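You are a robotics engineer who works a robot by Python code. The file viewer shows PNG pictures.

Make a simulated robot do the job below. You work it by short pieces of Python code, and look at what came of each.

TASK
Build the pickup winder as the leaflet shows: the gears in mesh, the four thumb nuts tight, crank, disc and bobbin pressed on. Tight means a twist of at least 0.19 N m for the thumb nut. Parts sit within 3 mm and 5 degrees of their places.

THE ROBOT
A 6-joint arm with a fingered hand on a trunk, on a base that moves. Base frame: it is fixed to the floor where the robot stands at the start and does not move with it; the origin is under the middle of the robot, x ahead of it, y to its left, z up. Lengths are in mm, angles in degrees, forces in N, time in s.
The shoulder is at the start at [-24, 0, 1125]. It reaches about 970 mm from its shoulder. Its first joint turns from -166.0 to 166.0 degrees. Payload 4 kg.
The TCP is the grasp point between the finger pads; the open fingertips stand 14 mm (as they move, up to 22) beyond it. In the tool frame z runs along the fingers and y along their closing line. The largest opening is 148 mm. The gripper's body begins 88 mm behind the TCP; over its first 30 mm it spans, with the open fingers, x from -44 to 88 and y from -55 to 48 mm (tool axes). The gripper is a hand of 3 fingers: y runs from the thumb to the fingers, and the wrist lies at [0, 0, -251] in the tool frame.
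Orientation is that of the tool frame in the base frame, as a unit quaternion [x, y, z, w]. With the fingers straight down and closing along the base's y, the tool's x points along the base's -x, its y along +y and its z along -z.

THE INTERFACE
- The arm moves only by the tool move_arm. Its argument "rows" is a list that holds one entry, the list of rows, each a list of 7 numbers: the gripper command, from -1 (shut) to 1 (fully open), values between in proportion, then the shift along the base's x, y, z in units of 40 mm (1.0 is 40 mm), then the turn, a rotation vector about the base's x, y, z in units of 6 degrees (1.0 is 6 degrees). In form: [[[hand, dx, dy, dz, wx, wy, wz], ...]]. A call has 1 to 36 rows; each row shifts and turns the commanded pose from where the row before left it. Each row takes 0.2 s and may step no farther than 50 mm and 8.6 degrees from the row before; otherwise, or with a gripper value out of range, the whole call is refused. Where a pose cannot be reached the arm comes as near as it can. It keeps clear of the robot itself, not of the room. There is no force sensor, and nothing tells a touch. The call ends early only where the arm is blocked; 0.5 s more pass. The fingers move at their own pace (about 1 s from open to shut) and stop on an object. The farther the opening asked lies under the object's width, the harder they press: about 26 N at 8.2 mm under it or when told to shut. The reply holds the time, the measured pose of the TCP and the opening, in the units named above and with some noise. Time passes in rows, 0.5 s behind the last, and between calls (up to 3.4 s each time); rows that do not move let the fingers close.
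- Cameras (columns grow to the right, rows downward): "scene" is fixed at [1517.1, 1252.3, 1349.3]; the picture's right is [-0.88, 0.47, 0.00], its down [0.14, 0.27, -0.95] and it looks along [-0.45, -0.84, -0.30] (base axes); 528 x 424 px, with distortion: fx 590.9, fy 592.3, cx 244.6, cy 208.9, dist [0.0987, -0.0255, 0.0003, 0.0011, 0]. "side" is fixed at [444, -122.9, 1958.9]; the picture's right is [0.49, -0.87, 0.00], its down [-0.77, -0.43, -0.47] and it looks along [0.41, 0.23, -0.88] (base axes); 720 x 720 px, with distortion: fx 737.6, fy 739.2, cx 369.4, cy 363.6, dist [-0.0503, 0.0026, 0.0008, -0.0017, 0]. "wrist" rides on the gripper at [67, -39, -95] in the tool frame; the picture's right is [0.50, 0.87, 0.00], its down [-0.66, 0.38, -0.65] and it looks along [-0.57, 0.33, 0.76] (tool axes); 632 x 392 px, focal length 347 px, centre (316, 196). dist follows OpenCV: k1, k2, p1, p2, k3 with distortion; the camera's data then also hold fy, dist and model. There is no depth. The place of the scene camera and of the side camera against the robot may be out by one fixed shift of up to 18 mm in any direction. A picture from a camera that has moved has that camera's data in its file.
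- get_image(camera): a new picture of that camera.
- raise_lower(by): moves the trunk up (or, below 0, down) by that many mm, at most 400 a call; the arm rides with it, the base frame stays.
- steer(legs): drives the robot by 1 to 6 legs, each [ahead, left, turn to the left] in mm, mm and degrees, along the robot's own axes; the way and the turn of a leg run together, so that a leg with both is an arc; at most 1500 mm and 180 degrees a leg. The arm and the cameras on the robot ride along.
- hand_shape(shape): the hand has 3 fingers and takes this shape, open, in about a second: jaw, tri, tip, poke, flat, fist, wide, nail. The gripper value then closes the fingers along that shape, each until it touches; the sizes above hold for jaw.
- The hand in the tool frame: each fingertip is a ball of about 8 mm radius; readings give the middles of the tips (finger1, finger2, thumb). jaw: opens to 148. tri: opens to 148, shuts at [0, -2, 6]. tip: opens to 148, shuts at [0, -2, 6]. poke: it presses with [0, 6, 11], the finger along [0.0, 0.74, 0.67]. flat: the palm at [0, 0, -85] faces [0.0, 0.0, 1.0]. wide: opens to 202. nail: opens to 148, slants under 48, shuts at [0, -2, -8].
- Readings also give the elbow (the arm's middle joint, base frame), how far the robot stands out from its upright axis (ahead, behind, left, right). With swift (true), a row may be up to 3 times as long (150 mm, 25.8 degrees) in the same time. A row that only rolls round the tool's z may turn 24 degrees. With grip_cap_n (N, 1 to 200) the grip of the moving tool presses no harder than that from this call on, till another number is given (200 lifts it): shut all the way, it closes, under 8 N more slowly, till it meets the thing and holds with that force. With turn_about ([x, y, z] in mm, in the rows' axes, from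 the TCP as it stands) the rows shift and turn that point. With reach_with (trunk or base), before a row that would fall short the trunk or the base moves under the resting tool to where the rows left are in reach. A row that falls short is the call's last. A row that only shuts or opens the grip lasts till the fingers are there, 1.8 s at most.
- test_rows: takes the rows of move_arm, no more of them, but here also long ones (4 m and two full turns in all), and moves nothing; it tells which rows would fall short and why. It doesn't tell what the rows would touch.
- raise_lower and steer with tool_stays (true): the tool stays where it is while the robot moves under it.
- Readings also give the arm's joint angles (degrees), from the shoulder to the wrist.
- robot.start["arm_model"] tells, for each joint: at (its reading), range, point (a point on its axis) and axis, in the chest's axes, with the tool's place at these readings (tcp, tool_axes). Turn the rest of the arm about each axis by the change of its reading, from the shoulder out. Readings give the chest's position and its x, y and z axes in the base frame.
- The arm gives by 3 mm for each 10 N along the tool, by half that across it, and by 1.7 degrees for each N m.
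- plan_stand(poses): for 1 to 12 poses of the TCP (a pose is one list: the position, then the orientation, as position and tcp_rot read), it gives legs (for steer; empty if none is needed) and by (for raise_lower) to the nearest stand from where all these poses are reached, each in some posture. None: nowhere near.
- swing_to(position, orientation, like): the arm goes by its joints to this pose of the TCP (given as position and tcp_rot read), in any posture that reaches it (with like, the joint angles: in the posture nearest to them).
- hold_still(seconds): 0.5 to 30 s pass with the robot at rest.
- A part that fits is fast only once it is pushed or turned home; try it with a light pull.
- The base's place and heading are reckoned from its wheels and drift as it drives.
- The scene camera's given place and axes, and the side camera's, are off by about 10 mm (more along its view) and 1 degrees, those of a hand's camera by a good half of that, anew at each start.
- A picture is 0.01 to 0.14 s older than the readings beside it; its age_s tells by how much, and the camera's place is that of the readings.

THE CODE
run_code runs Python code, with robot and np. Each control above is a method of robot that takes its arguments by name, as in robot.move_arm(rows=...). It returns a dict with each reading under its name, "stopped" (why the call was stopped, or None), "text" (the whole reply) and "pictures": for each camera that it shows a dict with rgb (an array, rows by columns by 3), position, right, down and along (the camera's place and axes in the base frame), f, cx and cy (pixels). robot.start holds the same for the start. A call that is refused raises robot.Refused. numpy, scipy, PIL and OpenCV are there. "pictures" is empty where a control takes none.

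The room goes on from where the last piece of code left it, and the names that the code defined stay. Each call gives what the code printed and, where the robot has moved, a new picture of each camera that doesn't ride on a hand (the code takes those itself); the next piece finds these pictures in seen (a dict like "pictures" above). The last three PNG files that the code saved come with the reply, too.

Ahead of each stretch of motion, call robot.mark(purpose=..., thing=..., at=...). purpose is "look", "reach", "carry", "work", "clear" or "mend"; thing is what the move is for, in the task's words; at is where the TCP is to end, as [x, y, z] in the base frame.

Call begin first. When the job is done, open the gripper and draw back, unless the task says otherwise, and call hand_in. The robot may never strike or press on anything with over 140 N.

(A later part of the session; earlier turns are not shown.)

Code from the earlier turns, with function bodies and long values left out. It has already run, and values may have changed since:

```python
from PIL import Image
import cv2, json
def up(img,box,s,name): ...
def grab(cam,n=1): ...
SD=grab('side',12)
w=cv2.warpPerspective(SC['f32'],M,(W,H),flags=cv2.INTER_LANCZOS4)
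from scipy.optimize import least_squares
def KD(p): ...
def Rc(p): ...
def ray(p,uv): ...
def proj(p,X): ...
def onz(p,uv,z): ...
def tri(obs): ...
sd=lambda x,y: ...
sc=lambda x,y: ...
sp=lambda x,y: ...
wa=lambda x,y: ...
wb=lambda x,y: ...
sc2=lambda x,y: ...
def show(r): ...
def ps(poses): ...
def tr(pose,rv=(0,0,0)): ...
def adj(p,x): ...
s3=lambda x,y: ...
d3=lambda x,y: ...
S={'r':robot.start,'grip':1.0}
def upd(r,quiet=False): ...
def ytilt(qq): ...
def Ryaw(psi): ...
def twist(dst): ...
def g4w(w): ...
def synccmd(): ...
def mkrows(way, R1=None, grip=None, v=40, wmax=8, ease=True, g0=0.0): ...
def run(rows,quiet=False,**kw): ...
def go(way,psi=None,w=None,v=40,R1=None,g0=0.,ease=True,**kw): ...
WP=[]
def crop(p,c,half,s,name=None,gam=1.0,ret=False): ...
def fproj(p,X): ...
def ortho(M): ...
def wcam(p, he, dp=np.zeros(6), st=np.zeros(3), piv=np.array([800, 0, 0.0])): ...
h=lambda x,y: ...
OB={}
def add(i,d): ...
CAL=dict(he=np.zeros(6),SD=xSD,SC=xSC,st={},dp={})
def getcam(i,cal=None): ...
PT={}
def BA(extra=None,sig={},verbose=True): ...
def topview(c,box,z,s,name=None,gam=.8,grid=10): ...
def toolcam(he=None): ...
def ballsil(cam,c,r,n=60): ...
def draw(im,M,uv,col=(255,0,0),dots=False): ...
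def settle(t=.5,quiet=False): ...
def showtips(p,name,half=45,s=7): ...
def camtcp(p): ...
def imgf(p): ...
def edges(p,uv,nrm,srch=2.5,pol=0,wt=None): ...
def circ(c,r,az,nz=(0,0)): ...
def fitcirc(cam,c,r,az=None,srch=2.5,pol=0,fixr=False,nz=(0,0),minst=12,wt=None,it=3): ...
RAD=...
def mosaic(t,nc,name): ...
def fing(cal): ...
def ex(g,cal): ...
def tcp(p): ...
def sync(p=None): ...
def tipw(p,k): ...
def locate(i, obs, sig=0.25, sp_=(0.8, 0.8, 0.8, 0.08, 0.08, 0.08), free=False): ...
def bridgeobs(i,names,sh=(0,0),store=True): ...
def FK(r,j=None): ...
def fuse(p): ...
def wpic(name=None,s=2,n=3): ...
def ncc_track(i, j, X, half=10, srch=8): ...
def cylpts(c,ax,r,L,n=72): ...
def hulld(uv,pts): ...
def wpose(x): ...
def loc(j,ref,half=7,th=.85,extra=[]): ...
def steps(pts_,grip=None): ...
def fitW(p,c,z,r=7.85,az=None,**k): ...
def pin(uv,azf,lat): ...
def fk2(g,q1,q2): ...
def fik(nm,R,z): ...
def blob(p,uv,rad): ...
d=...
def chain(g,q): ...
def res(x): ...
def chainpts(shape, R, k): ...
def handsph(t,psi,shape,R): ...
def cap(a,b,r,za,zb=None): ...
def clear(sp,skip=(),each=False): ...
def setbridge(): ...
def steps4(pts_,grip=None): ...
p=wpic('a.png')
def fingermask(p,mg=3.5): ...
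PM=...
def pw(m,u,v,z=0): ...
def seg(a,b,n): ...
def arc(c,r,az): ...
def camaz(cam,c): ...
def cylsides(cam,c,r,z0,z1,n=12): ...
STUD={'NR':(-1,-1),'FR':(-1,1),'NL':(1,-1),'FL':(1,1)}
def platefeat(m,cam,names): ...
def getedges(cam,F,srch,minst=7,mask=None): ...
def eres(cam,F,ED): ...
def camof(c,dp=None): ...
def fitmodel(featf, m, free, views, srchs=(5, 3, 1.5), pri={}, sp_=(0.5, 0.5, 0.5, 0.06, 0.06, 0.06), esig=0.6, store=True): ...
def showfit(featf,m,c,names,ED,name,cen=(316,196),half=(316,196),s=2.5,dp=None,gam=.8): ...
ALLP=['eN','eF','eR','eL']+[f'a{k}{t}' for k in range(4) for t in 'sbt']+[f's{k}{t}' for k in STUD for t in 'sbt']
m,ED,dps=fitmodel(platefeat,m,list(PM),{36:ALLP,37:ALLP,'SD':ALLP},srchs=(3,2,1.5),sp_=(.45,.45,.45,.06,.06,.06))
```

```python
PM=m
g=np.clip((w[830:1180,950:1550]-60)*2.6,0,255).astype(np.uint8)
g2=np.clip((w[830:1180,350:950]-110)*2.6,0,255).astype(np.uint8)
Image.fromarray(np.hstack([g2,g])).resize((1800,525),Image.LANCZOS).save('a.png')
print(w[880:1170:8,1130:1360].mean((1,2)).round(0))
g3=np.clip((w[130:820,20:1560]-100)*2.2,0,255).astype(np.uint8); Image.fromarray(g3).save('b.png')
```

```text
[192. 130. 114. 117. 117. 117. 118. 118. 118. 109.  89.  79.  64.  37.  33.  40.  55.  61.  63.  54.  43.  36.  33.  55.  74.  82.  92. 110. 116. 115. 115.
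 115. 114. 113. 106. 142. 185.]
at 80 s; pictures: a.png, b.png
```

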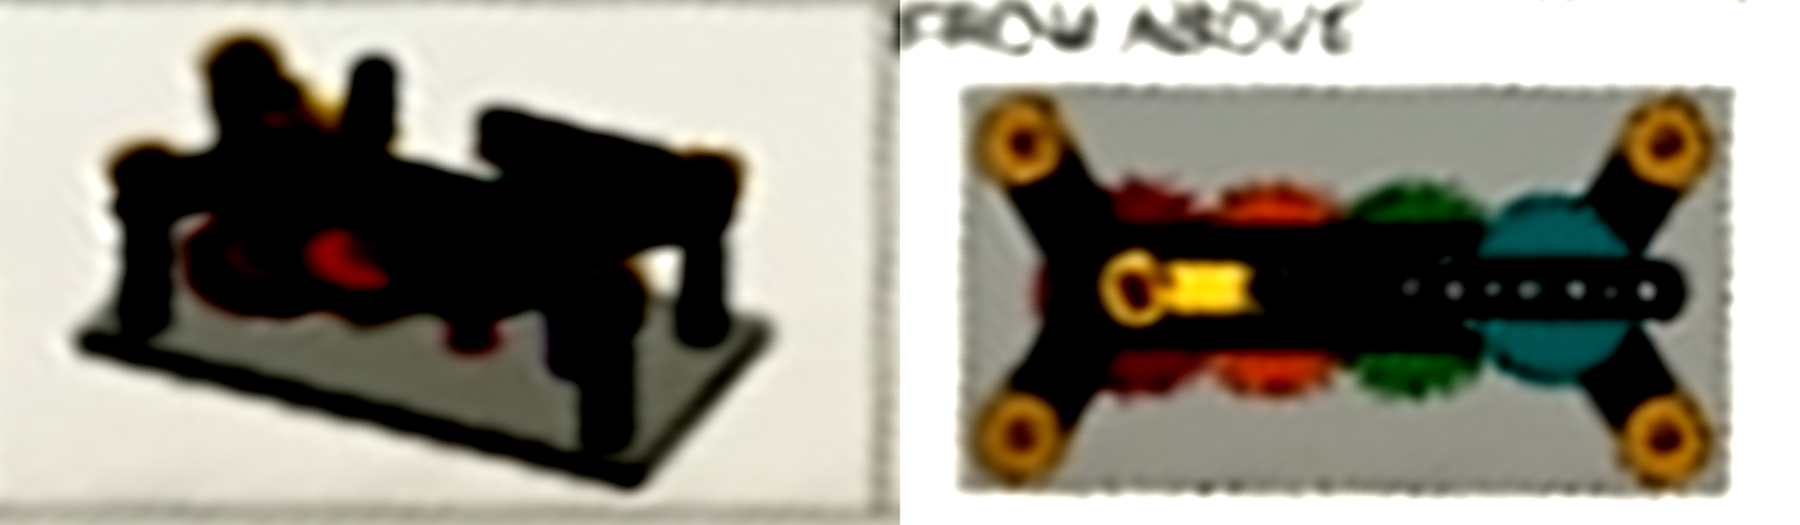

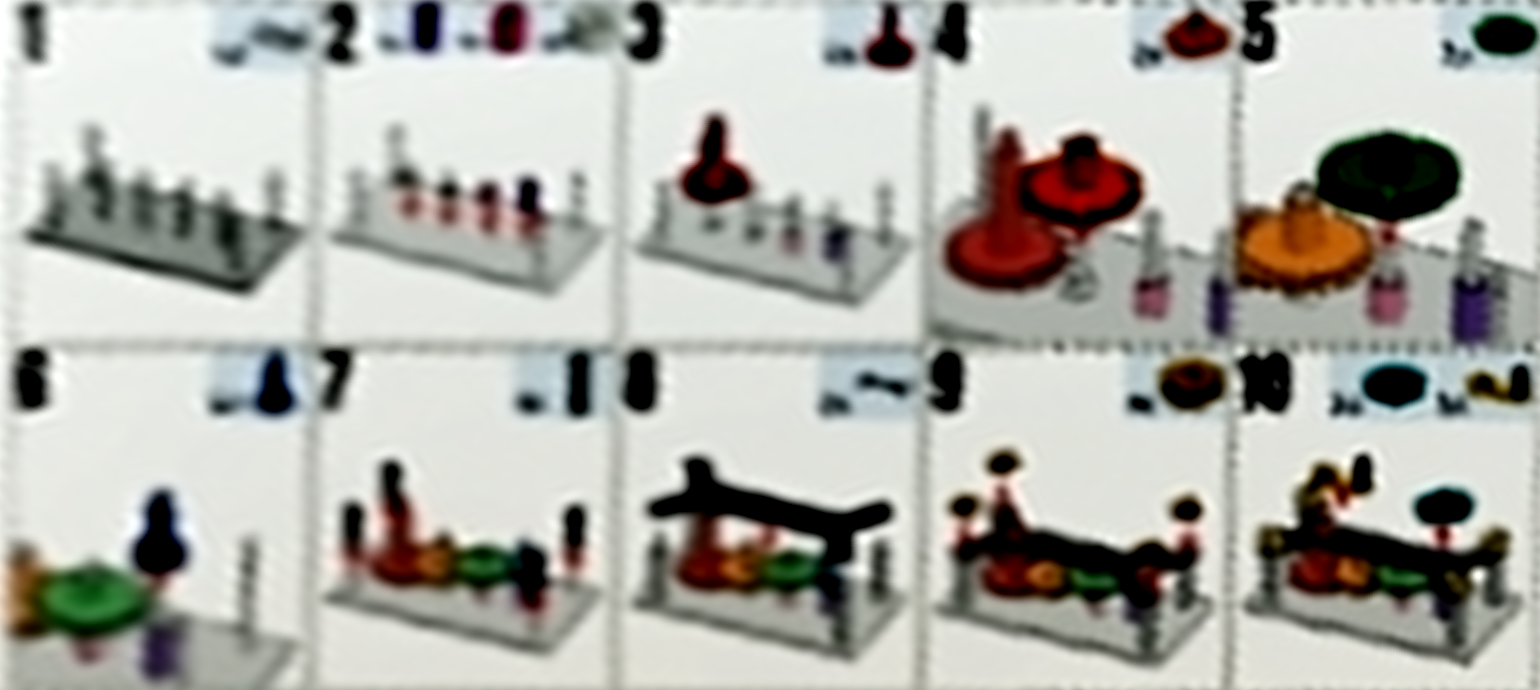

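```python
def fitcirc_m(cam,c,r,mask,az=None,**k):
    az=np.arange(0,360,6.) if az is None else az; uv=fproj(cam,circ(c,r,az,k.get('nz',(0,0))))
    ok=(uv[:,0]>3)&(uv[:,0]<628)&(uv[:,1]>3)&(uv[:,1]<388); ok[ok]&=~mask[np.round(uv[ok,1]).astype(int),np.round(uv[ok,0]).astype(int)]
    if ok.mean()<k.pop('frac',.75): return None
    return fitcirc(cam,c,r,az=az[ok],**k)
BR=['bNR','bNL','bN','bs1','bs2','bF','bFR','bFL']
for n in BR:
    if n+'_0' in OB and n+'_0' not in PT: PT[n+'_0']=tri([(getcam(c),uv) for c,uv in OB[n+'_0'].items()])[0]
if 'bFR_0' not in OB: OB['bFR_0']=OB.pop('bFR'); PT['bFR_0']=PT['bFR'].copy()
RAD.update(bNR=3.45,bNL=3.45,bFR=3.3,bFL=3.3,bs1=4.35,bs2=4.3,bN=9.05,bF=7.9)
use=[9,11,12,14,19,26,27,29,30,31,32,35]
for n in BR: OB[n]={}
for i in use:
    cam=getcam(i); imgf(WP[i]); mk=fingermask(WP[i],2); got=[]
    for n in BR:
        f=fitcirc_m(cam,PT[n],RAD[n],mk,srch=4,nz=(-.055,0),minst=5)
        if f and f['rms']<.2 and abs(f['r']-RAD[n])<.35: OB[n][i]=f['uv']; got.append(n)
    print(i,got)
for n,refs in(('trB',[(14,11,None),(14,19,None),(7,9,None)]),): pass
def ex2(g,cal):
    r=ex(g_alias(g),cal)+[(g['trA'][2]-g['trB'][2])/.1,(toolcam(cal['he'])['position'][2]+95.2)/.2]
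    for a,b in(('bNR','bFL'),('bNL','bFR'),('bNR','bNL'),('bN','bF'),('bNR','bFR')):
        r.append((np.linalg.norm(g[a]-g[b])-np.linalg.norm(g[a+'_0']-g[b+'_0']))/.05)
    return r
def g_alias(g): return g
for k in('snr','sfr','a4','snl','cnr','cfr'): pass
s=BA(ex2,sig={i:.25 for i in use+[2,4,5,6,7]})
print(toolcam()['position'])
for n in BR+['wash2','trB']: print(n,PT[n])
d=lambda a,b:round(float(np.linalg.norm(PT[a]-PT[b])),2)
print([d(a,b) for a,b in(('bN','bs1'),('bs1','bs2'),('bs2','bF'),('bN','bF'),('bNR','bNL'),('bFR','bFL'),('bNR','bFR'),('bNL','bFL'),('bN','bNR'),('bN','bNL'),('bF','bFR'),('bF','bFL'))])
```

```text
9 ['bNR', 'bN', 'bs1', 'bs2']
11 ['bs1', 'bs2', 'bF', 'bFL']
12 ['bNR', 'bs1', 'bs2']
14 ['bs1', 'bs2', 'bF', 'bFL']
19 ['bNL', 'bs2', 'bF']
26 ['bN', 'bF']
27 ['bN', 'bF', 'bFR']
29 ['bs1', 'bFR']
30 ['bs2', 'bF', 'bFL']
31 ['bNR', 'bN', 'bFR']
32 ['bNR', 'bN', 'bFR']
35 ['bNR', 'bN', 'bFR']
Traceback (most recent call last):
  File "code68", line 28, in <module>
    s=BA(ex2,sig={i:.25 for i in use+[2,4,5,6,7]})
  File "code14", line 61, in BA
    s=least_squares(res,x0,loss='soft_l1',max_nfev=40); cal,X=un(s.x); CAL.update(cal); PT.update(dict(zip(names,X)))
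  File "code14", line 59, in res
    if extra: r.append(np.array(extra(dict(zip(names,X)),cal)).ravel())
                                ~~~~~^^^^^^^^^^^^^^^^^^^^^^^^
  File "code68", line 24, in ex2
    r.append((np.linalg.norm(g[a]-g[b])-np.linalg.norm(g[a+'_0']-g[b+'_0']))/.05)
                             ~^^^
KeyError: 'bNL'
at 80 s; pictures: none, as the robot has not moved
```

```python
for i,n in((11,'bNL'),(14,'bNL'),(29,'bN'),(30,'bN'),(30,'bs1'),(26,'bs2'),(27,'bs2'),(26,'bFR'),(27,'bFL')):
    f=fitcirc(getcam(i),PT[n],RAD[n],srch=4,nz=(-.055,0),minst=5)
    if f and f['rms']<.2 and abs(f['r']-RAD[n])<.35: OB[n][i]=f['uv']; print(i,n)
s=BA(ex2,sig={i:.25 for i in use+[2,4,5,6,7]})
print(toolcam()['position'])
for n in BR+['wash2','trB']: print(n,PT[n])
d=lambda a,b:round(float(np.linalg.norm(PT[a]-PT[b])),2)
print([d(a,b) for a,b in(('bN','bs1'),('bs1','bs2'),('bs2','bF'),('bN','bF'),('bNR','bNL'),('bFR','bFL'),('bNR','bFR'),('bNL','bFL'),('bN','bNR'),('bN','bNL'),('bF','bFR'),('bF','bFL'))])
```

```text
11 bNL
14 bNL
29 bN
30 bN
26 bFR
27 bFL
he [ 1.72 -5.03 -4.61  0.34 -0.38 -0.2 ] SD [11.95 15.13 19.54 -0.52  0.54  0.22] SC [-1.74  8.8   8.76 -0.27  1.13  0.84] st {0: array([-0.37,  2.74,  0.07])}
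SD rms 0.30 worst bNL_0 0.7 
SC rms 0.39 worst bF_0 0.6 
0 rms 0.46 worst cfr 1.1 [-0.    0.01 -0.28  0.04 -0.07  0.  ]
1 rms 0.55 worst red top 1.4 [-0.03 -0.07 -0.19 -0.02  0.03 -0.05]
2 rms 0.12 worst bs2_0 0.2 [ 0.03 -0.06  0.02 -0.01  0.08  0.07]
4 rms 0.10 worst peg1 0.2 [-0.28 -0.19  0.   -0.02 -0.02 -0.01]
5 rms 0.14 worst trB 0.2 [-0.12  0.16  0.08  0.01  0.02  0.  ]
6 rms 0.18 worst trA 0.2 [ 0.37 -0.06  0.39 -0.04 -0.01  0.04]
7 rms 0.42 worst trA 0.6 [ 0.05  0.17  0.02  0.05 -0.04 -0.09]
9 rms 0.04 worst bNR 0.1 [ 0.18 -0.37 -0.02 -0.02  0.02 -0.02]
11 rms 0.04 worst bFL 0.1 [-0.15  0.33  0.1   0.02  0.02  0.03]
12 rms 0.03 worst bs1 0.0 [ 0.06 -0.07  0.08  0.   -0.02  0.01]
14 rms 0.05 worst bFL 0.1 [ 0.13  0.11 -0.14 -0.01  0.01  0.05]
19 rms 0.01 worst bF 0.0 [-0.05  0.08 -0.08  0.    0.02  0.01]
26 rms 0.05 worst bF 0.1 [-0.01 -0.16 -0.15 -0.02 -0.01 -0.  ]
27 rms 0.07 worst bF 0.1 [-0.19 -0.1  -0.16 -0.02  0.01  0.01]
29 rms 0.03 worst bFR 0.0 [ 0.06 -0.16  0.29  0.   -0.03 -0.03]
30 rms 0.07 worst bF 0.1 [-0.39  0.15 -0.2   0.   -0.01  0.04]
31 rms 0.03 worst bFR 0.0 [-0.1   0.03  0.2  -0.   -0.02 -0.02]
32 rms 0.05 worst bFR 0.1 [ 0.19  0.15  0.09  0.02  0.04 -0.02]
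35 rms 0.04 worst bN 0.0 [ 0.23 -0.01  0.02 -0.   -0.02 -0.02]
[ 73.87 -40.67 -95.2 ]
bNR [ 809.19 -233.68  823.94]
bNL [ 820.01 -149.09  824.3 ]
bN [ 848.53 -195.74  822.07]
bs1 [ 890.09 -201.31  819.69]
bs2 [ 931.78 -206.87  817.3 ]
bF [ 973.33 -212.37  814.9 ]
bFR [1001.81 -258.94  812.69]
bFL [1013.19 -174.24  812.72]
wash2 [ 798.72 -248.02  813.95]
trB [ 785.81 -310.35  819.19]
[42.0, 42.12, 41.98, 126.11, 85.29, 85.47, 194.6, 195.16, 54.7, 54.73, 54.64, 55.2]
at 80 s; pictures: none, as the robot has not moved
```

```python
PM.update(u0=-63,u1=-21,u2=21,u3=63,su=97.4,sv=42.7); CAL['dp'].pop(36,None); CAL['dp'].pop(37,None)
m,ED,dps=fitmodel(platefeat,PM,['x','y','th','z','a','b','hs','h0','ra','rs'],{36:ALLP,37:ALLP},srchs=(3,2,1.5),sp_=(.4,.4,.4,.05,.05,.05))
print({k:round(float(v),2) for k,v in m.items()}); PM=m
for k in '123': PM['h'+k]=PM['h0']
def toolview(p):
    # camera in a tool frame turned z-up (x=-tool x), TCP at origin
    tc=toolcam(); Q=np.diag([-1.,1,-1]); imgf(p); o=dict(p); o.update(position=Q@tc['position'],right=Q@tc['right'],down=Q@tc['down'],along=Q@tc['along']); return o
def t2w(p,X):
    t,Rt=tcp(p); return t+Rt@(np.diag([-1.,1,-1])@np.array(X,float))
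tv=toolview(WP[37]); zt=813.95-805.6
def ringfeat(m,cam,names):
    c=np.array([m['x'],m['y'],m['z']]); az,_=camaz(cam,c); F={}; nz=(m.get('tx',0),m.get('ty',0)); ax=np.array([-nz[0],-nz[1],1.]); cb=c-ax*m['H']
    A=lambda c,r,a:(circ(c,r,a,nz),circ(c,r,a+1,nz))
    D={'topnear':(c-[0,0,.2],m['r']-.15,np.linspace(-18,18,7)),'botnear':(cb+[0,0,.3],m['r'],np.linspace(-20,20,7)),'topL':(c-[0,0,.2],m['r'],np.linspace(115,145,6)),'topR':(c-[0,0,.2],m['r'],-np.linspace(115,145,6)),
       'hole':(c-[0,0,.6],m['ri'],np.linspace(100,260,14)),'holenear':(c-[0,0,.6],m['ri'],np.linspace(-35,35,7)),'holebot':(cb+[0,0,.6],m['ri'],np.linspace(145,215,7))}
    for n in names: cc,r,a=D[n]; F[n]=A(cc,r,az+a)
    return F
def fitheld(p,featf,m,free,names,srchs=(3,2,1.5),pri={},name='a.png',half=(40,40),s=12,minst=6,cen=None):
    cam=toolview(p); m=dict(m); m0=dict(m)
    for sr in srchs:
        ED=getedges(cam,featf(m,cam,names),sr,minst)
        def f(x):
            mm=dict(m); mm.update(zip(free,x)); e=eres(cam,featf(mm,cam,names),ED)/.35
            return np.r_[np.sign(e)*np.sqrt(np.log1p(e*e)),[(mm[k]-m0[k])/pri.get(k,3.) for k in free]]
        s_=least_squares(f,[m[k] for k in free]); m.update(zip(free,s_.x))
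    F=featf(m,cam,names); e=eres(cam,F,ED); print('held',{k:round(float(m[k]),2) for k in free},'n',len(e),'med %.2f'%np.median(np.abs(e)))
    if name:
        allp=np.vstack([fproj(cam,X) for X,_ in F.values()]); im,M=crop(p,(allp.min(0)+allp.max(0))/2 if cen is None else cen,half,s,gam=.55,ret=True)
        for a in allp@M[:,:2].T+M[:,2]: cv2.circle(im,(int(round(a[0])),int(round(a[1]))),3,(255,0,0),1)
        for n,(ok,E,nn) in ED.items(): draw(im,M,E,(0,255,0),True)
        Image.fromarray(im).save(name)
    return m
RN=['topnear','botnear','topL','topR','hole','holenear','holebot']
HW=fitheld(WP[37],ringfeat,dict(x=-1,y=-.5,z=zt,r=7.9,ri=4.3,H=8,tx=0,ty=0),['x','y','r','ri','tx','ty'],RN,pri=dict(r=.2,ri=.2,tx=.03,ty=.03))
print('axle',pw(PM,-63,0,PM['h0']),'washer',t2w(WP[37],[HW['x'],HW['y'],zt-8]),'tcp',tcp(WP[37])[0])
```

```text
36 n 150 med 0.18 dp [ 0.08  0.37 -0.02  0.03  0.01  0.04]
37 n 236 med 0.16 dp [-0.08 -0.37  0.02 -0.03  0.   -0.04]
{'x': 593.69, 'y': 293.65, 'th': 4.63, 'z': 810.99, 'a': 116.31, 'b': 58.43, 'u0': -63.0, 'u1': -21.0, 'u2': 21.0, 'u3': 63.0, 'ra': 3.91, 'h0': 55.71, 'h1': 57.54, 'h2': 57.19, 'h3': 58.98, 'su': 97.4, 'sv': 42.7, 'rs': 2.77, 'hs': 65.64}
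held {'x': -0.15, 'y': 0.59, 'r': 8.28, 'ri': 4.02, 'tx': -0.07, 'ty': 0.0} n 38 med 0.43
axle [598.78 230.85 866.7 ] washer [601.14 229.67 904.32] tcp [601.34 229.09 903.97]
at 80 s; pictures: a.png
```

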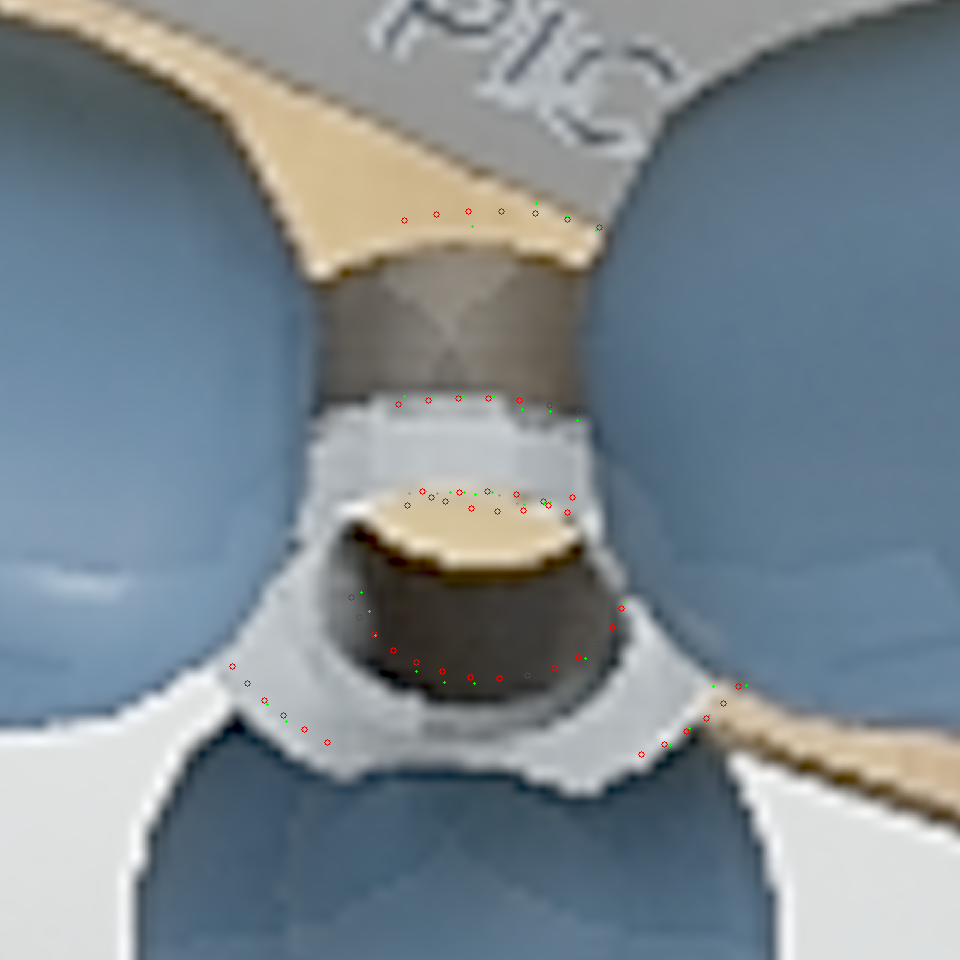

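```python
for i,nm in((34,'b.png'),(36,'a.png')):
    HW=fitheld(WP[i],ringfeat,dict(x=0,y=.5,z=zt,r=7.9,ri=4.3,H=6.8,tx=0,ty=0),['x','y','r','ri','H'],RN,srchs=(2.5,1.5,1.5),pri=dict(r=.2,ri=.2,H=1),name=nm)
print('axle',pw(PM,-63,0,PM['h0']),'washer',t2w(WP[37],[HW['x'],HW['y'],zt-7]),'tcp',tcp(WP[37])[0])
```

```text
held {'x': 0.27, 'y': 0.28, 'r': 7.97, 'ri': 4.27, 'H': 7.66} n 52 med 0.26
held {'x': 0.56, 'y': 0.55, 'r': 8.18, 'ri': 4.45, 'H': 7.44} n 50 med 0.13
axle [598.78 230.85 866.7 ] washer [601.85 229.7  905.32] tcp [601.34 229.09 903.97]
at 80 s; pictures: b.png, a.png
```

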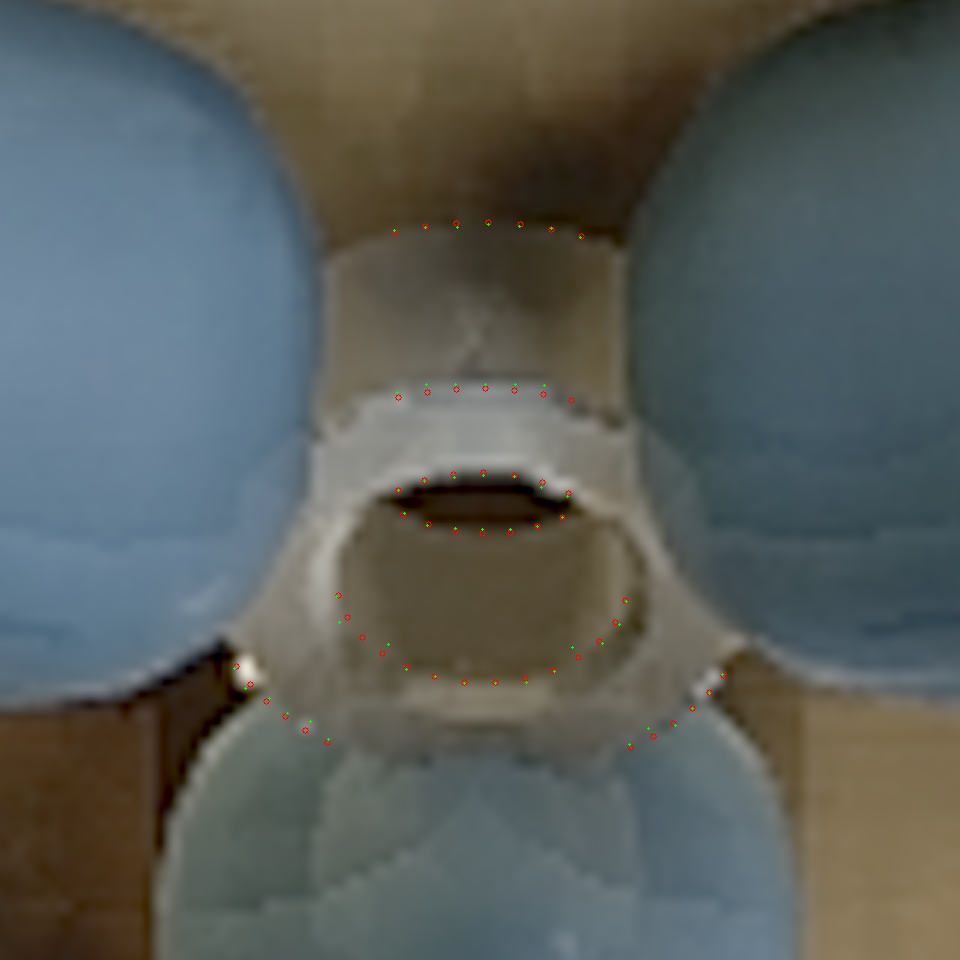

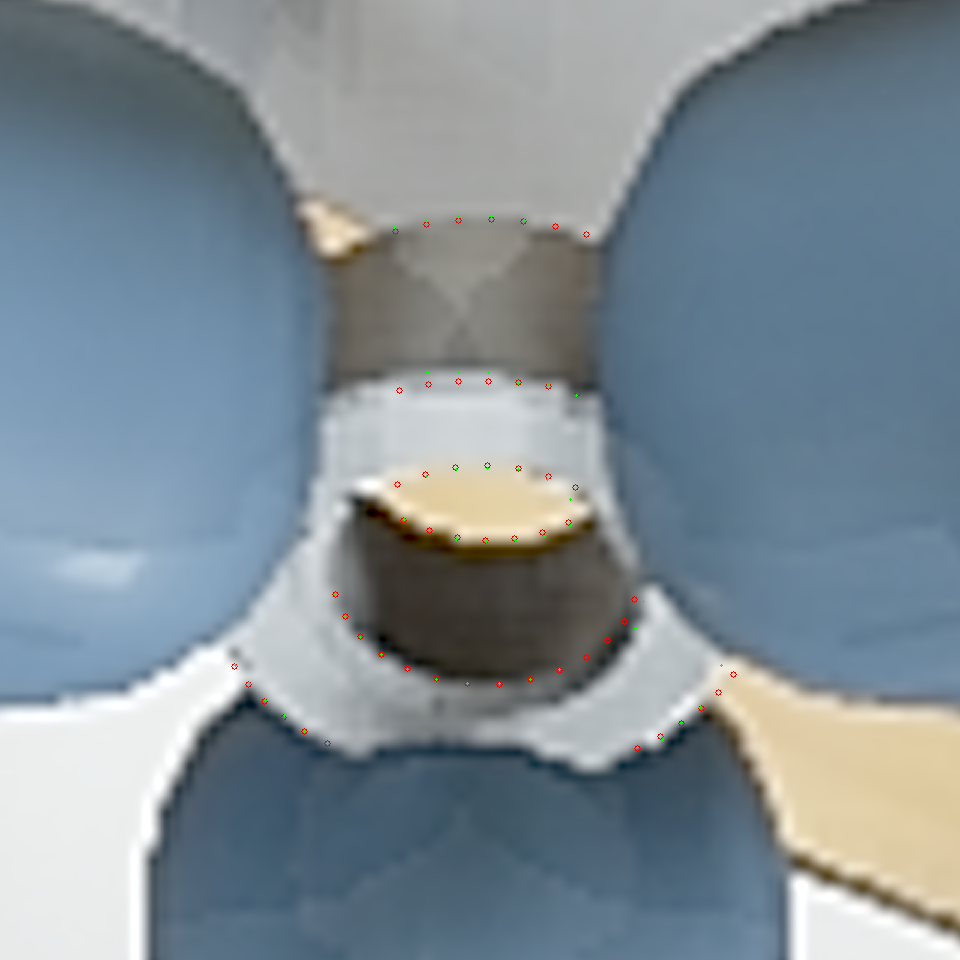

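```python
HOLD=np.array([.45,.5,zt-7.7])   # bottom centre of the held part, z-up tool frame
def plateloc(p,names=None,srchs=(3,2,1.5),sp_=(.6,.6,.6,.06,.06,.06),show=None):
    m,ED,dps=fitmodel(platefeat,PM,[],{p['id']:names or ALLP},srchs=srchs,sp_=sp_)
    if show: showfit(platefeat,PM,p['id'],names or ALLP,ED[p['id']],show,(316,150),(316,150),2.6)
    return ED
def err(p,target):
    e=np.array(target)-t2w(p,HOLD); print('tcp',tcp(p)[0],'to go',e); return e
A0=pw(PM,-63,0,PM['h0'])
e=err(WP[37],A0+[0,0,4])
r=go(S['cp']+e,v=12)
p=wpic(); plateloc(p,show='a.png'); e=err(p,A0)
crop(p,(316,170),(50,60),9,'b.png',.7)
```

```text
tcp [601.34 229.09 903.97] to go [ -2.96   1.22 -33.92]
t 80.8 pos [599.5, 231.2, 872.7] yaw/tilt [ 5.16  0.01 -0.23] w 12.6 j [-24.1, 35.9, 0.0, 99.8, -5.4, 37.5, -52.9] base [209.9, -82.7, 14.1]  
pic 38 tcp [598.29 230.55 871.54] cmd [597.54 229.72 871.08]
38 n 157 med 0.18 dp [-0.31 -0.57 -0.2  -0.03  0.05 -0.02]
tcp [597.9  229.9  871.25] to go [ 0.47  0.41 -5.2 ]
at 81 s; pictures: scene, side, a.png, b.png
```

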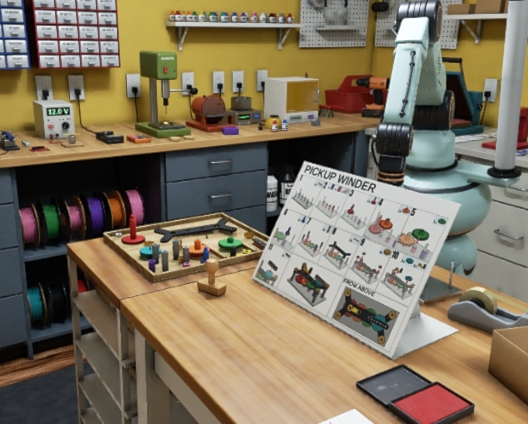

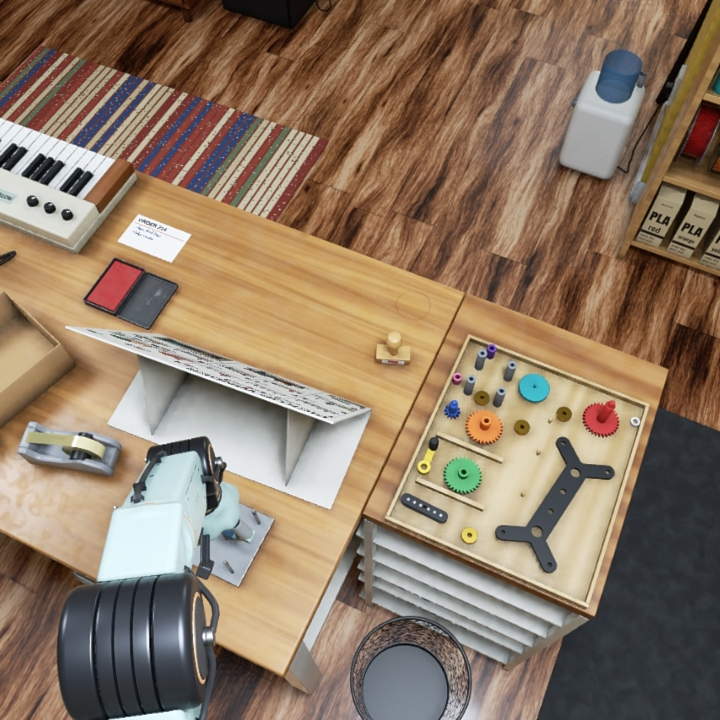

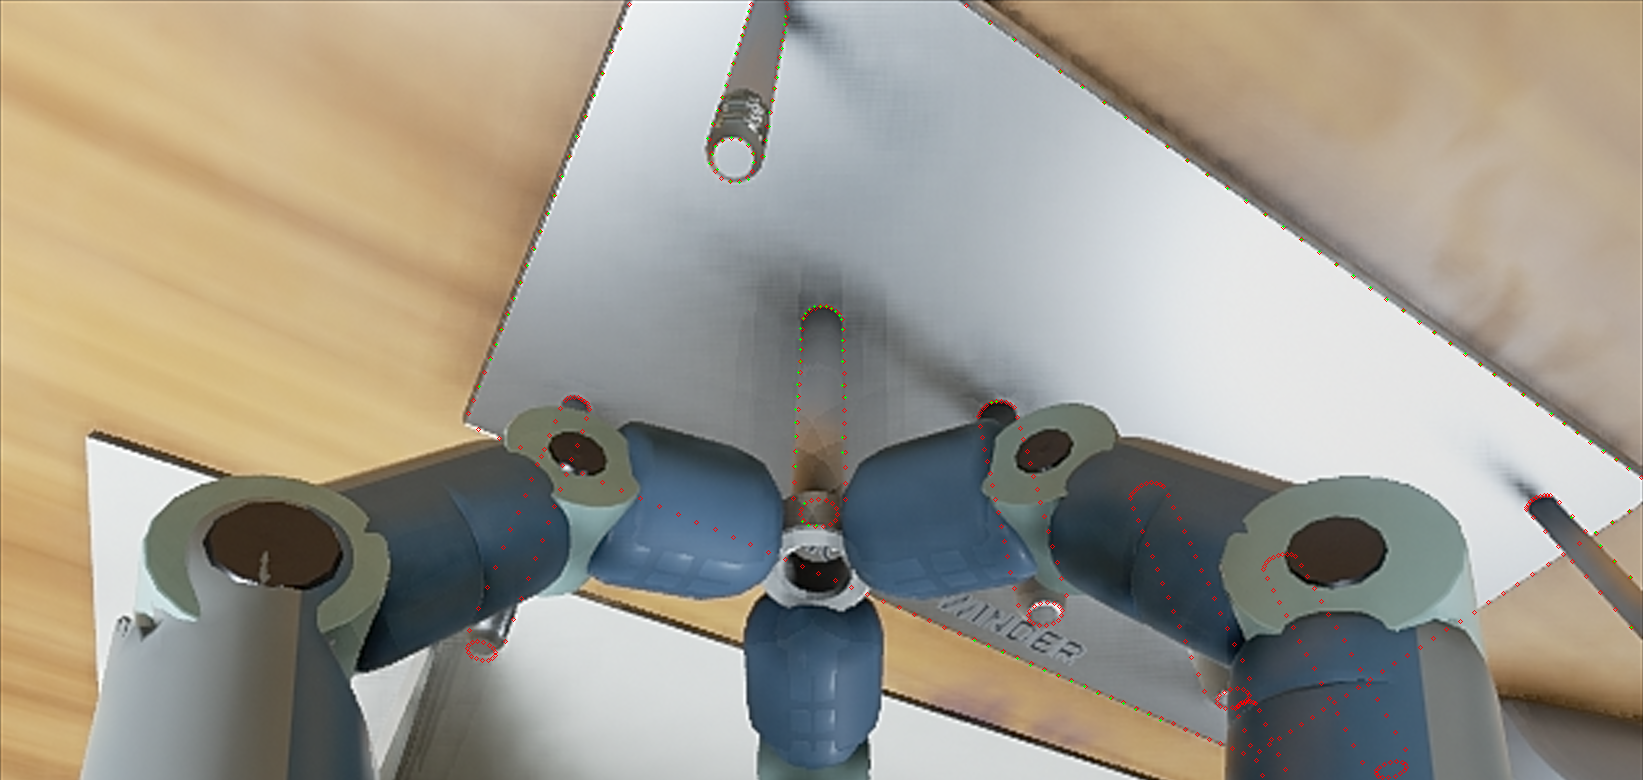

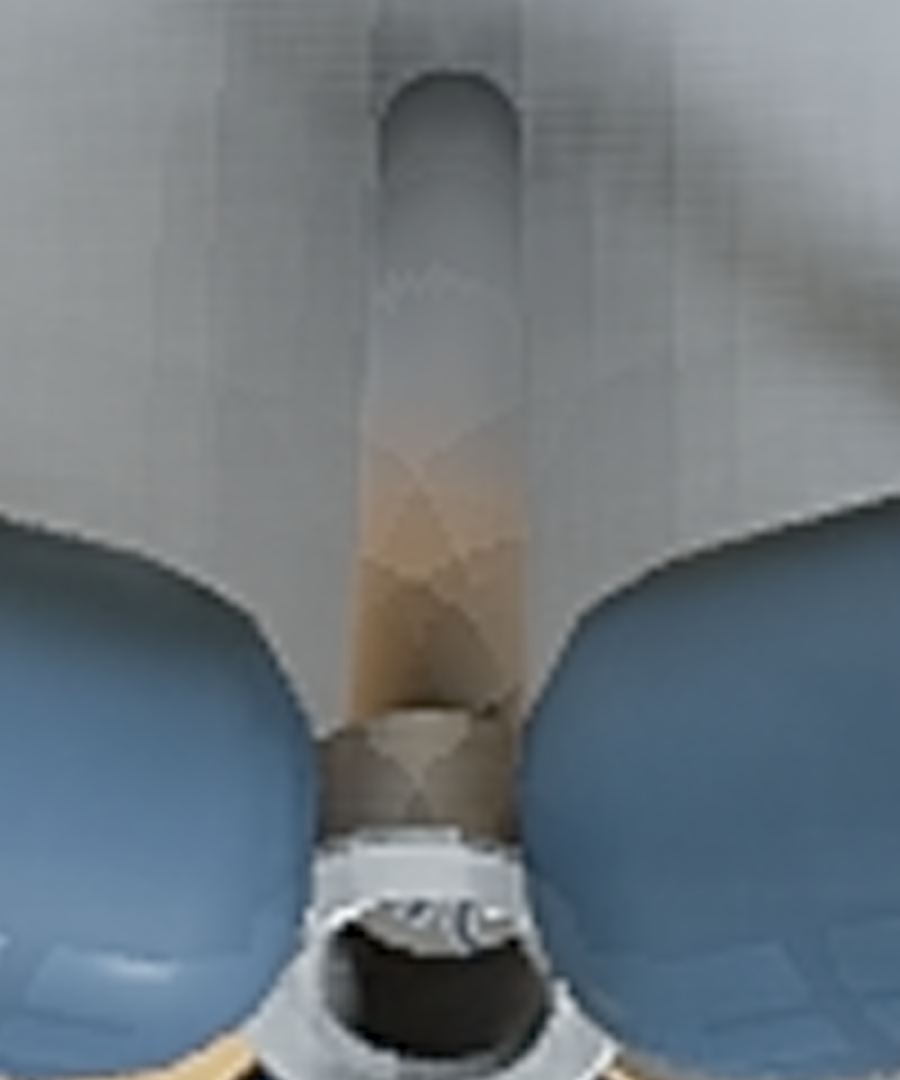

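```python
p=WP[38]
Image.fromarray(p['rgb']).resize((1264,784),Image.LANCZOS).save('a.png')
sd=grab('side',3); sc=grab('scene',3)
Image.fromarray(sd['rgb']).resize((1440,1440),Image.LANCZOS).save('b.png')
Image.fromarray(sc['rgb']).resize((1056,848),Image.LANCZOS).save('c.png')
print(S['r']['text']); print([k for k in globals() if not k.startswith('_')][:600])
print(RN, ALLP, STUD)
```

```text
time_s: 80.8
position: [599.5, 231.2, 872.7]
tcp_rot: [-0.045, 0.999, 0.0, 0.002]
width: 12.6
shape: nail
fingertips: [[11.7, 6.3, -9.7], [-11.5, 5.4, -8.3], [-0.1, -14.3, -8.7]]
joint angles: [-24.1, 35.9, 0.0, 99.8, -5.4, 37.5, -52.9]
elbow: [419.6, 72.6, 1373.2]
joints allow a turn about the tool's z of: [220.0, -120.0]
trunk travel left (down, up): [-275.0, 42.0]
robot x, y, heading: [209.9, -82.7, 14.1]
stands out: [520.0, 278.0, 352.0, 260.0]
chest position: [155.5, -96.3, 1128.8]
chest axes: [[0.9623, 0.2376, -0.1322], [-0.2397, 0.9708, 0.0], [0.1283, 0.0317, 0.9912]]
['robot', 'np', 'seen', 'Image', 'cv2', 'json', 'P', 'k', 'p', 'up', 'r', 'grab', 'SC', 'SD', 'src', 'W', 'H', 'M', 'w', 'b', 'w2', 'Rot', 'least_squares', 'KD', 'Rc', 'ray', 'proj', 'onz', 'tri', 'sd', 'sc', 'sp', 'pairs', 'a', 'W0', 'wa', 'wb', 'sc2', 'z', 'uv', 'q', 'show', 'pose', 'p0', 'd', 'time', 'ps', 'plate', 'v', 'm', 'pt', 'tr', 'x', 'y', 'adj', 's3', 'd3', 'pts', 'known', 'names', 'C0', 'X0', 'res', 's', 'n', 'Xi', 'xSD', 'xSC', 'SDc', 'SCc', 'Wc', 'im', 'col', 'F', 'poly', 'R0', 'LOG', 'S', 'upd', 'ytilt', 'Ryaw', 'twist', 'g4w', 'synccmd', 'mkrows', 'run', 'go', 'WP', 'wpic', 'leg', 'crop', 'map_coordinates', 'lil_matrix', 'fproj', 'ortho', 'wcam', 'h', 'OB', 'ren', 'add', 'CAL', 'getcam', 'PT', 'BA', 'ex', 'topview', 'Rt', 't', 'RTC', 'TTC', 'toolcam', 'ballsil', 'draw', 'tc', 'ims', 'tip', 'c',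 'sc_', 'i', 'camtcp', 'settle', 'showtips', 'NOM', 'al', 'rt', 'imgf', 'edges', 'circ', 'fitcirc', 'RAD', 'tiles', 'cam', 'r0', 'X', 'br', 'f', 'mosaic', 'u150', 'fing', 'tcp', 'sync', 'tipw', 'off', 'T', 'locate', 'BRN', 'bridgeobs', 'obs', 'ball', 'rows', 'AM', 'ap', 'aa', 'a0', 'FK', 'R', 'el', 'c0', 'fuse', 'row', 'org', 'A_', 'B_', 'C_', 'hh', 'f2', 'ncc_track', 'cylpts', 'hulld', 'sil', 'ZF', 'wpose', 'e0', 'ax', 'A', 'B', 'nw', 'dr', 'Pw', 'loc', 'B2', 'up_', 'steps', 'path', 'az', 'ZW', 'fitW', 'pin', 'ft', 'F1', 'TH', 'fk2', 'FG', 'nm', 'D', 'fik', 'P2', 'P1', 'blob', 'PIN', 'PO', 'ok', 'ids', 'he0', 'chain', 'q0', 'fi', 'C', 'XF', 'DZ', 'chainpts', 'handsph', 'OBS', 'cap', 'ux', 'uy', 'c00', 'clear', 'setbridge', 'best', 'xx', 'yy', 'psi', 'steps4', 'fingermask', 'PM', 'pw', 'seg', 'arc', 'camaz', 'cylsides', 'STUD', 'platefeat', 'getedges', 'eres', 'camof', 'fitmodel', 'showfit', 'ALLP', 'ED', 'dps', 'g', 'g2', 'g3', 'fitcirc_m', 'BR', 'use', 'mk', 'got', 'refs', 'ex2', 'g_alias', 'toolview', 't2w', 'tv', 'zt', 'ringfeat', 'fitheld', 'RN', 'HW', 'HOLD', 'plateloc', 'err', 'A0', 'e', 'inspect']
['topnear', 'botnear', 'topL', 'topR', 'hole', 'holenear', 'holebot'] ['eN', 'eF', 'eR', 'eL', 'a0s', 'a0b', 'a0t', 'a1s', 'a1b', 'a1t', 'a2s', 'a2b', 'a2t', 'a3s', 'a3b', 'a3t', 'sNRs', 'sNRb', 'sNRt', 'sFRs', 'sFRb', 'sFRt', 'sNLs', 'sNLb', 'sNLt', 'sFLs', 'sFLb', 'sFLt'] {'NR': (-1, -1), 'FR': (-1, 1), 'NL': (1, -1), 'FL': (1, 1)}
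at 81 s; pictures: a.png, b.png, c.png
```

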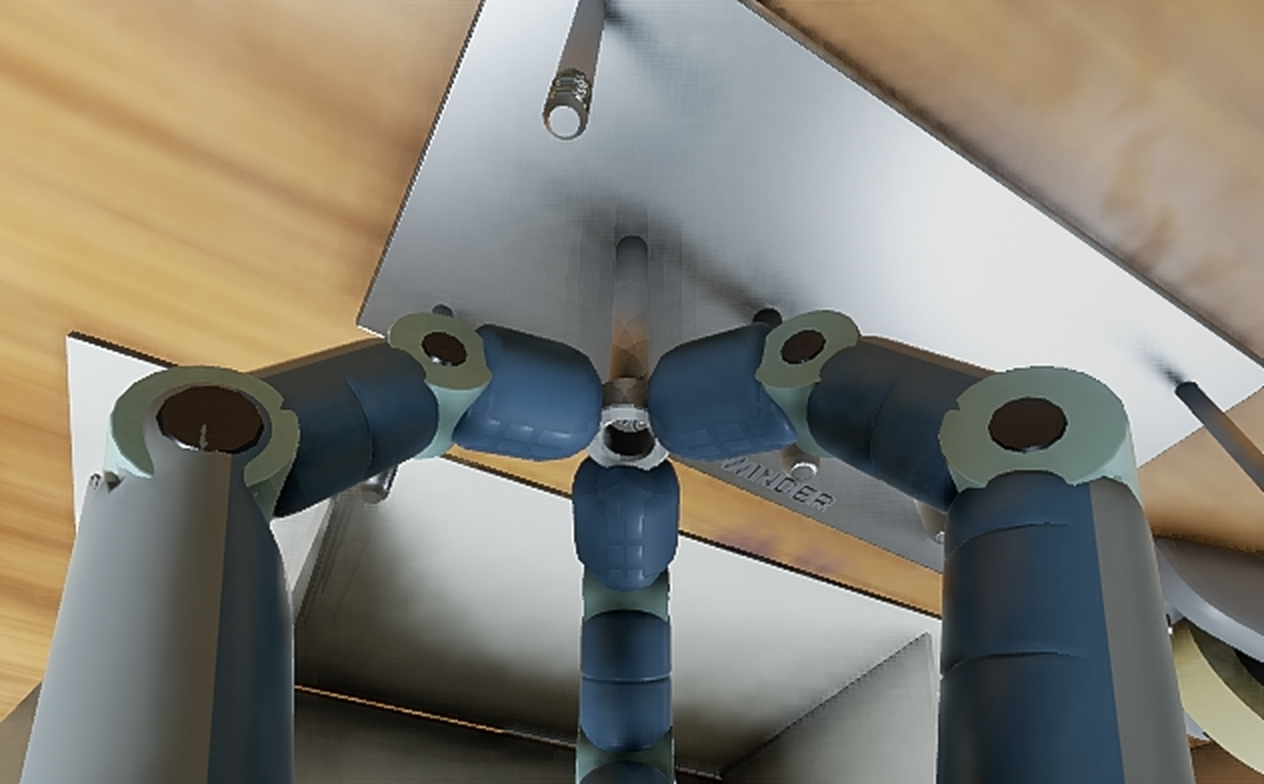

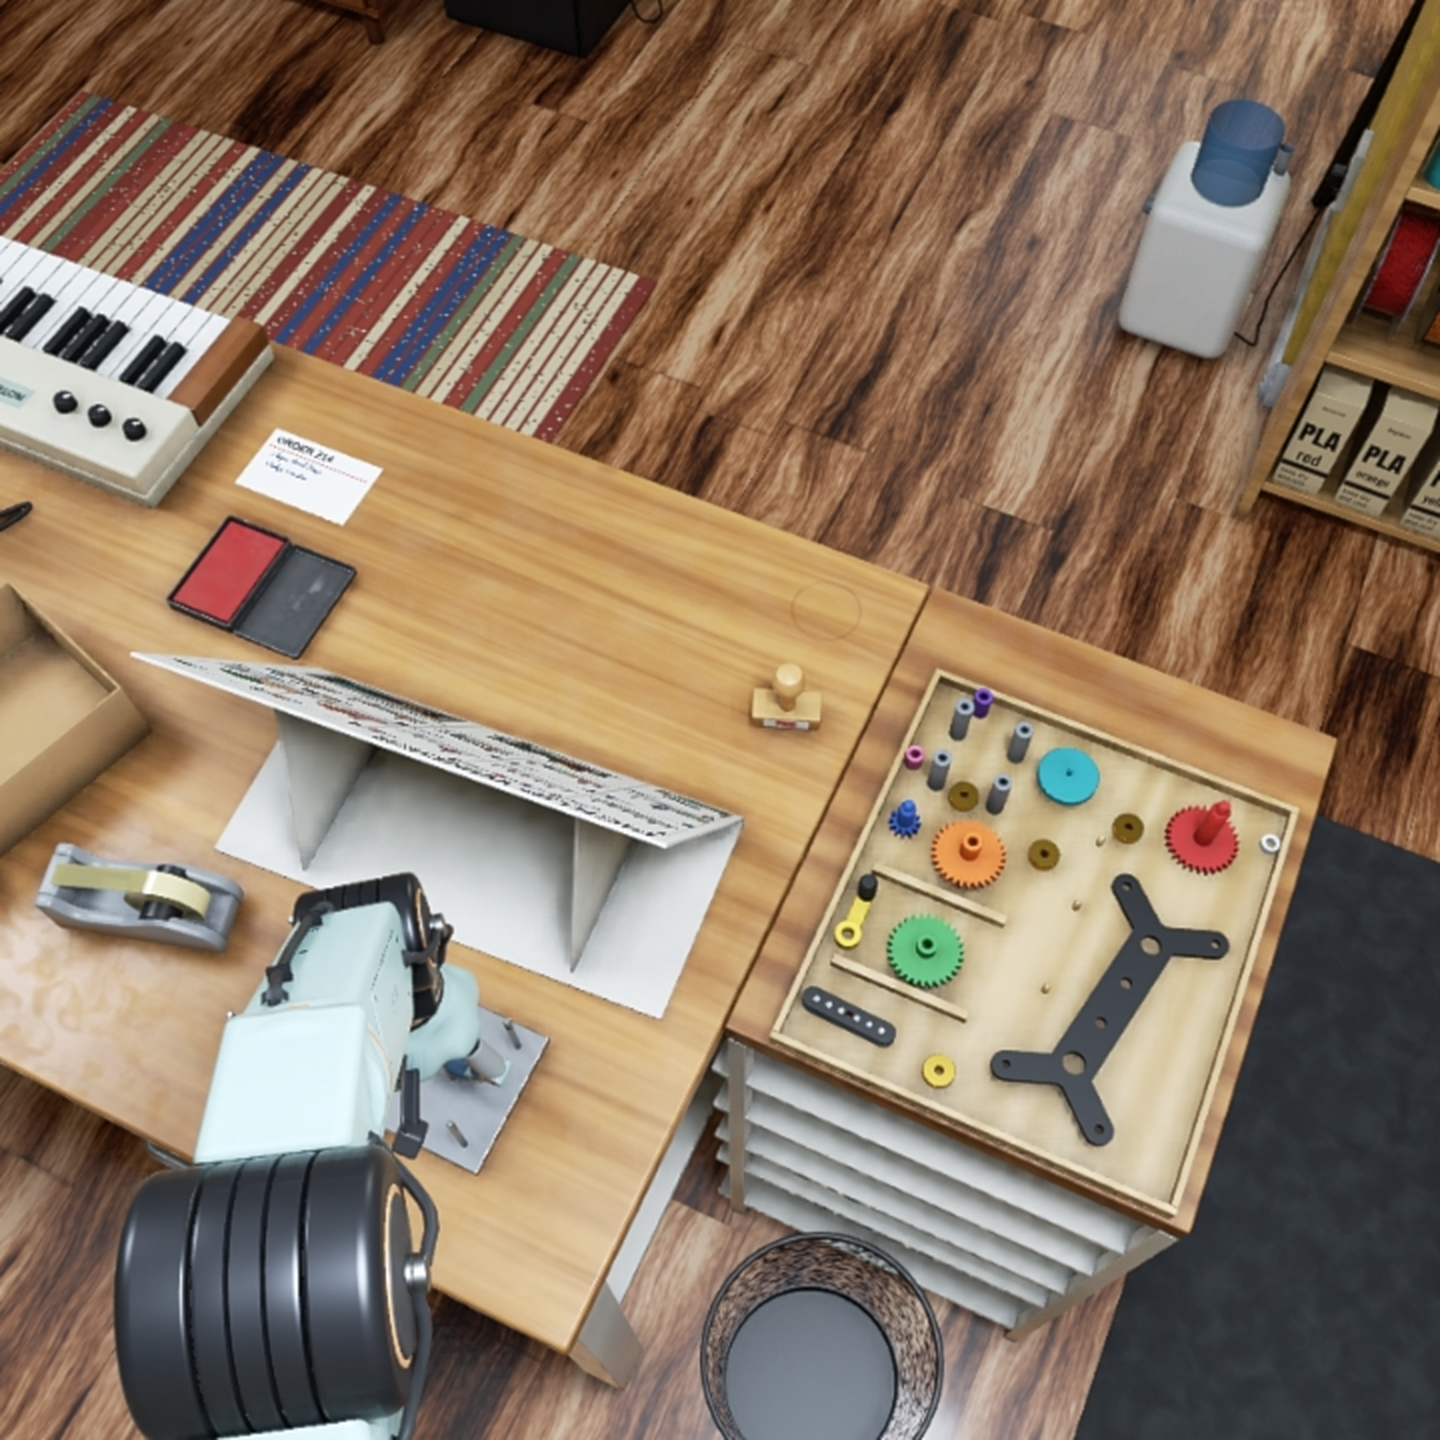

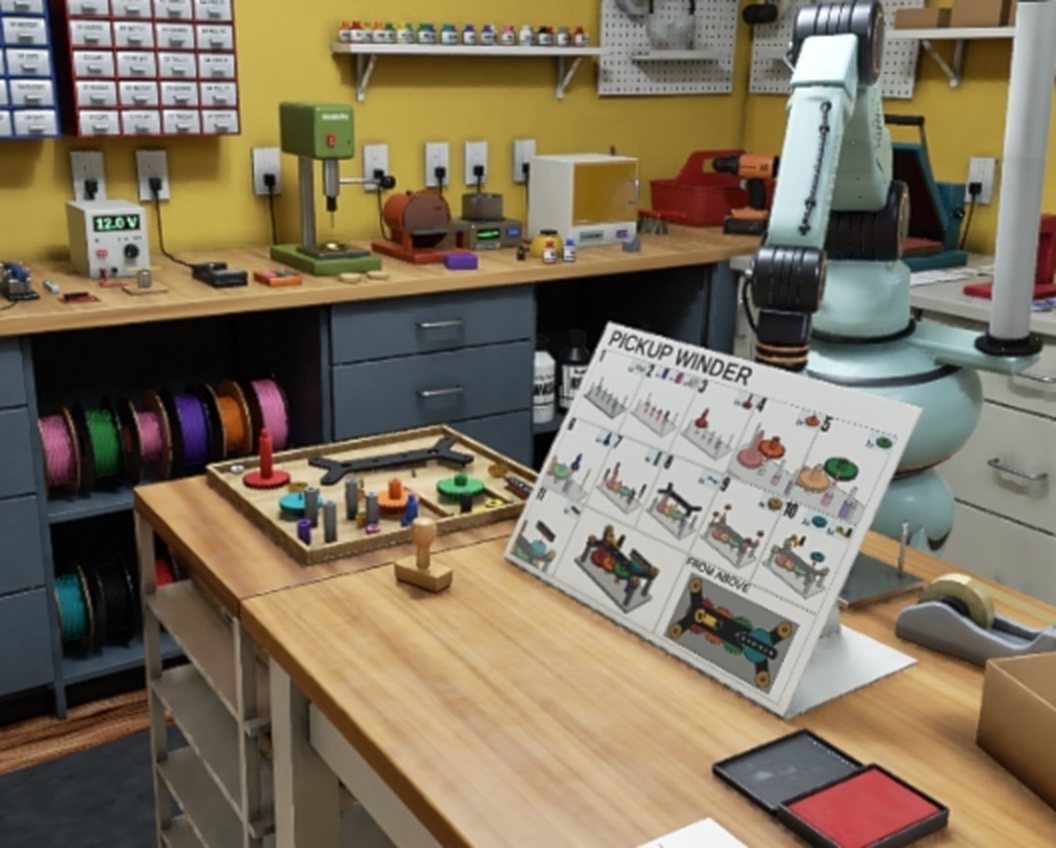

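```python
robot.mark(purpose='carry',thing='white spacer',at=[598.3,230.3,812])
c=S['cp']+[.47,.41,0]
run(steps([c-[0,0,1.5],c-[0,0,3.5],c-[0,0,5.5],c-[0,0,7.5],c-[0,0,9]]))
p=wpic(); plateloc(p); err(p,A0)
crop(p,(314,210),(45,45),10,'a.png',gam=.6)
print(S['r']['text'])
```

```text
t 82.1 pos [599.9, 231.2, 863.2] yaw/tilt [ 5.16  0.01 -0.23] w 12.6 j [-24.0, 36.9, 0.0, 99.5, -5.5, 36.7, -52.8] base [209.9, -82.8, 14.1]  
pic 39 tcp [599.16 231.01 863.13] cmd [598.01 230.13 862.08]
39 n 174 med 0.20 dp [-0.56 -0.12  0.22 -0.07  0.07 -0.01]
tcp [598.49 230.76 863.2 ] to go [-0.11 -0.45  2.85]
time_s: 82.1
position: [599.9, 231.2, 863.2]
tcp_rot: [-0.045, 0.999, 0.0, 0.002]
width: 12.6
shape: nail
fingertips: [[11.7, 6.3, -9.7], [-11.5, 5.4, -8.3], [-0.1, -14.3, -8.7]]
joint angles: [-24.0, 36.9, 0.0, 99.5, -5.5, 36.7, -52.8]
elbow: [420.8, 75.5, 1368.4]
joints allow a turn about the tool's z of: [220.0, -120.0]
trunk travel left (down, up): [-275.0, 42.0]
robot x, y, heading: [209.9, -82.8, 14.1]
stands out: [521.0, 278.0, 352.0, 260.0]
chest position: [155.5, -96.4, 1128.8]
chest axes: [[0.9623, 0.2376, -0.1322], [-0.2397, 0.9708, 0.0], [0.1284, 0.0317, 0.9912]]
at 82 s; pictures: scene, side, a.png
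```

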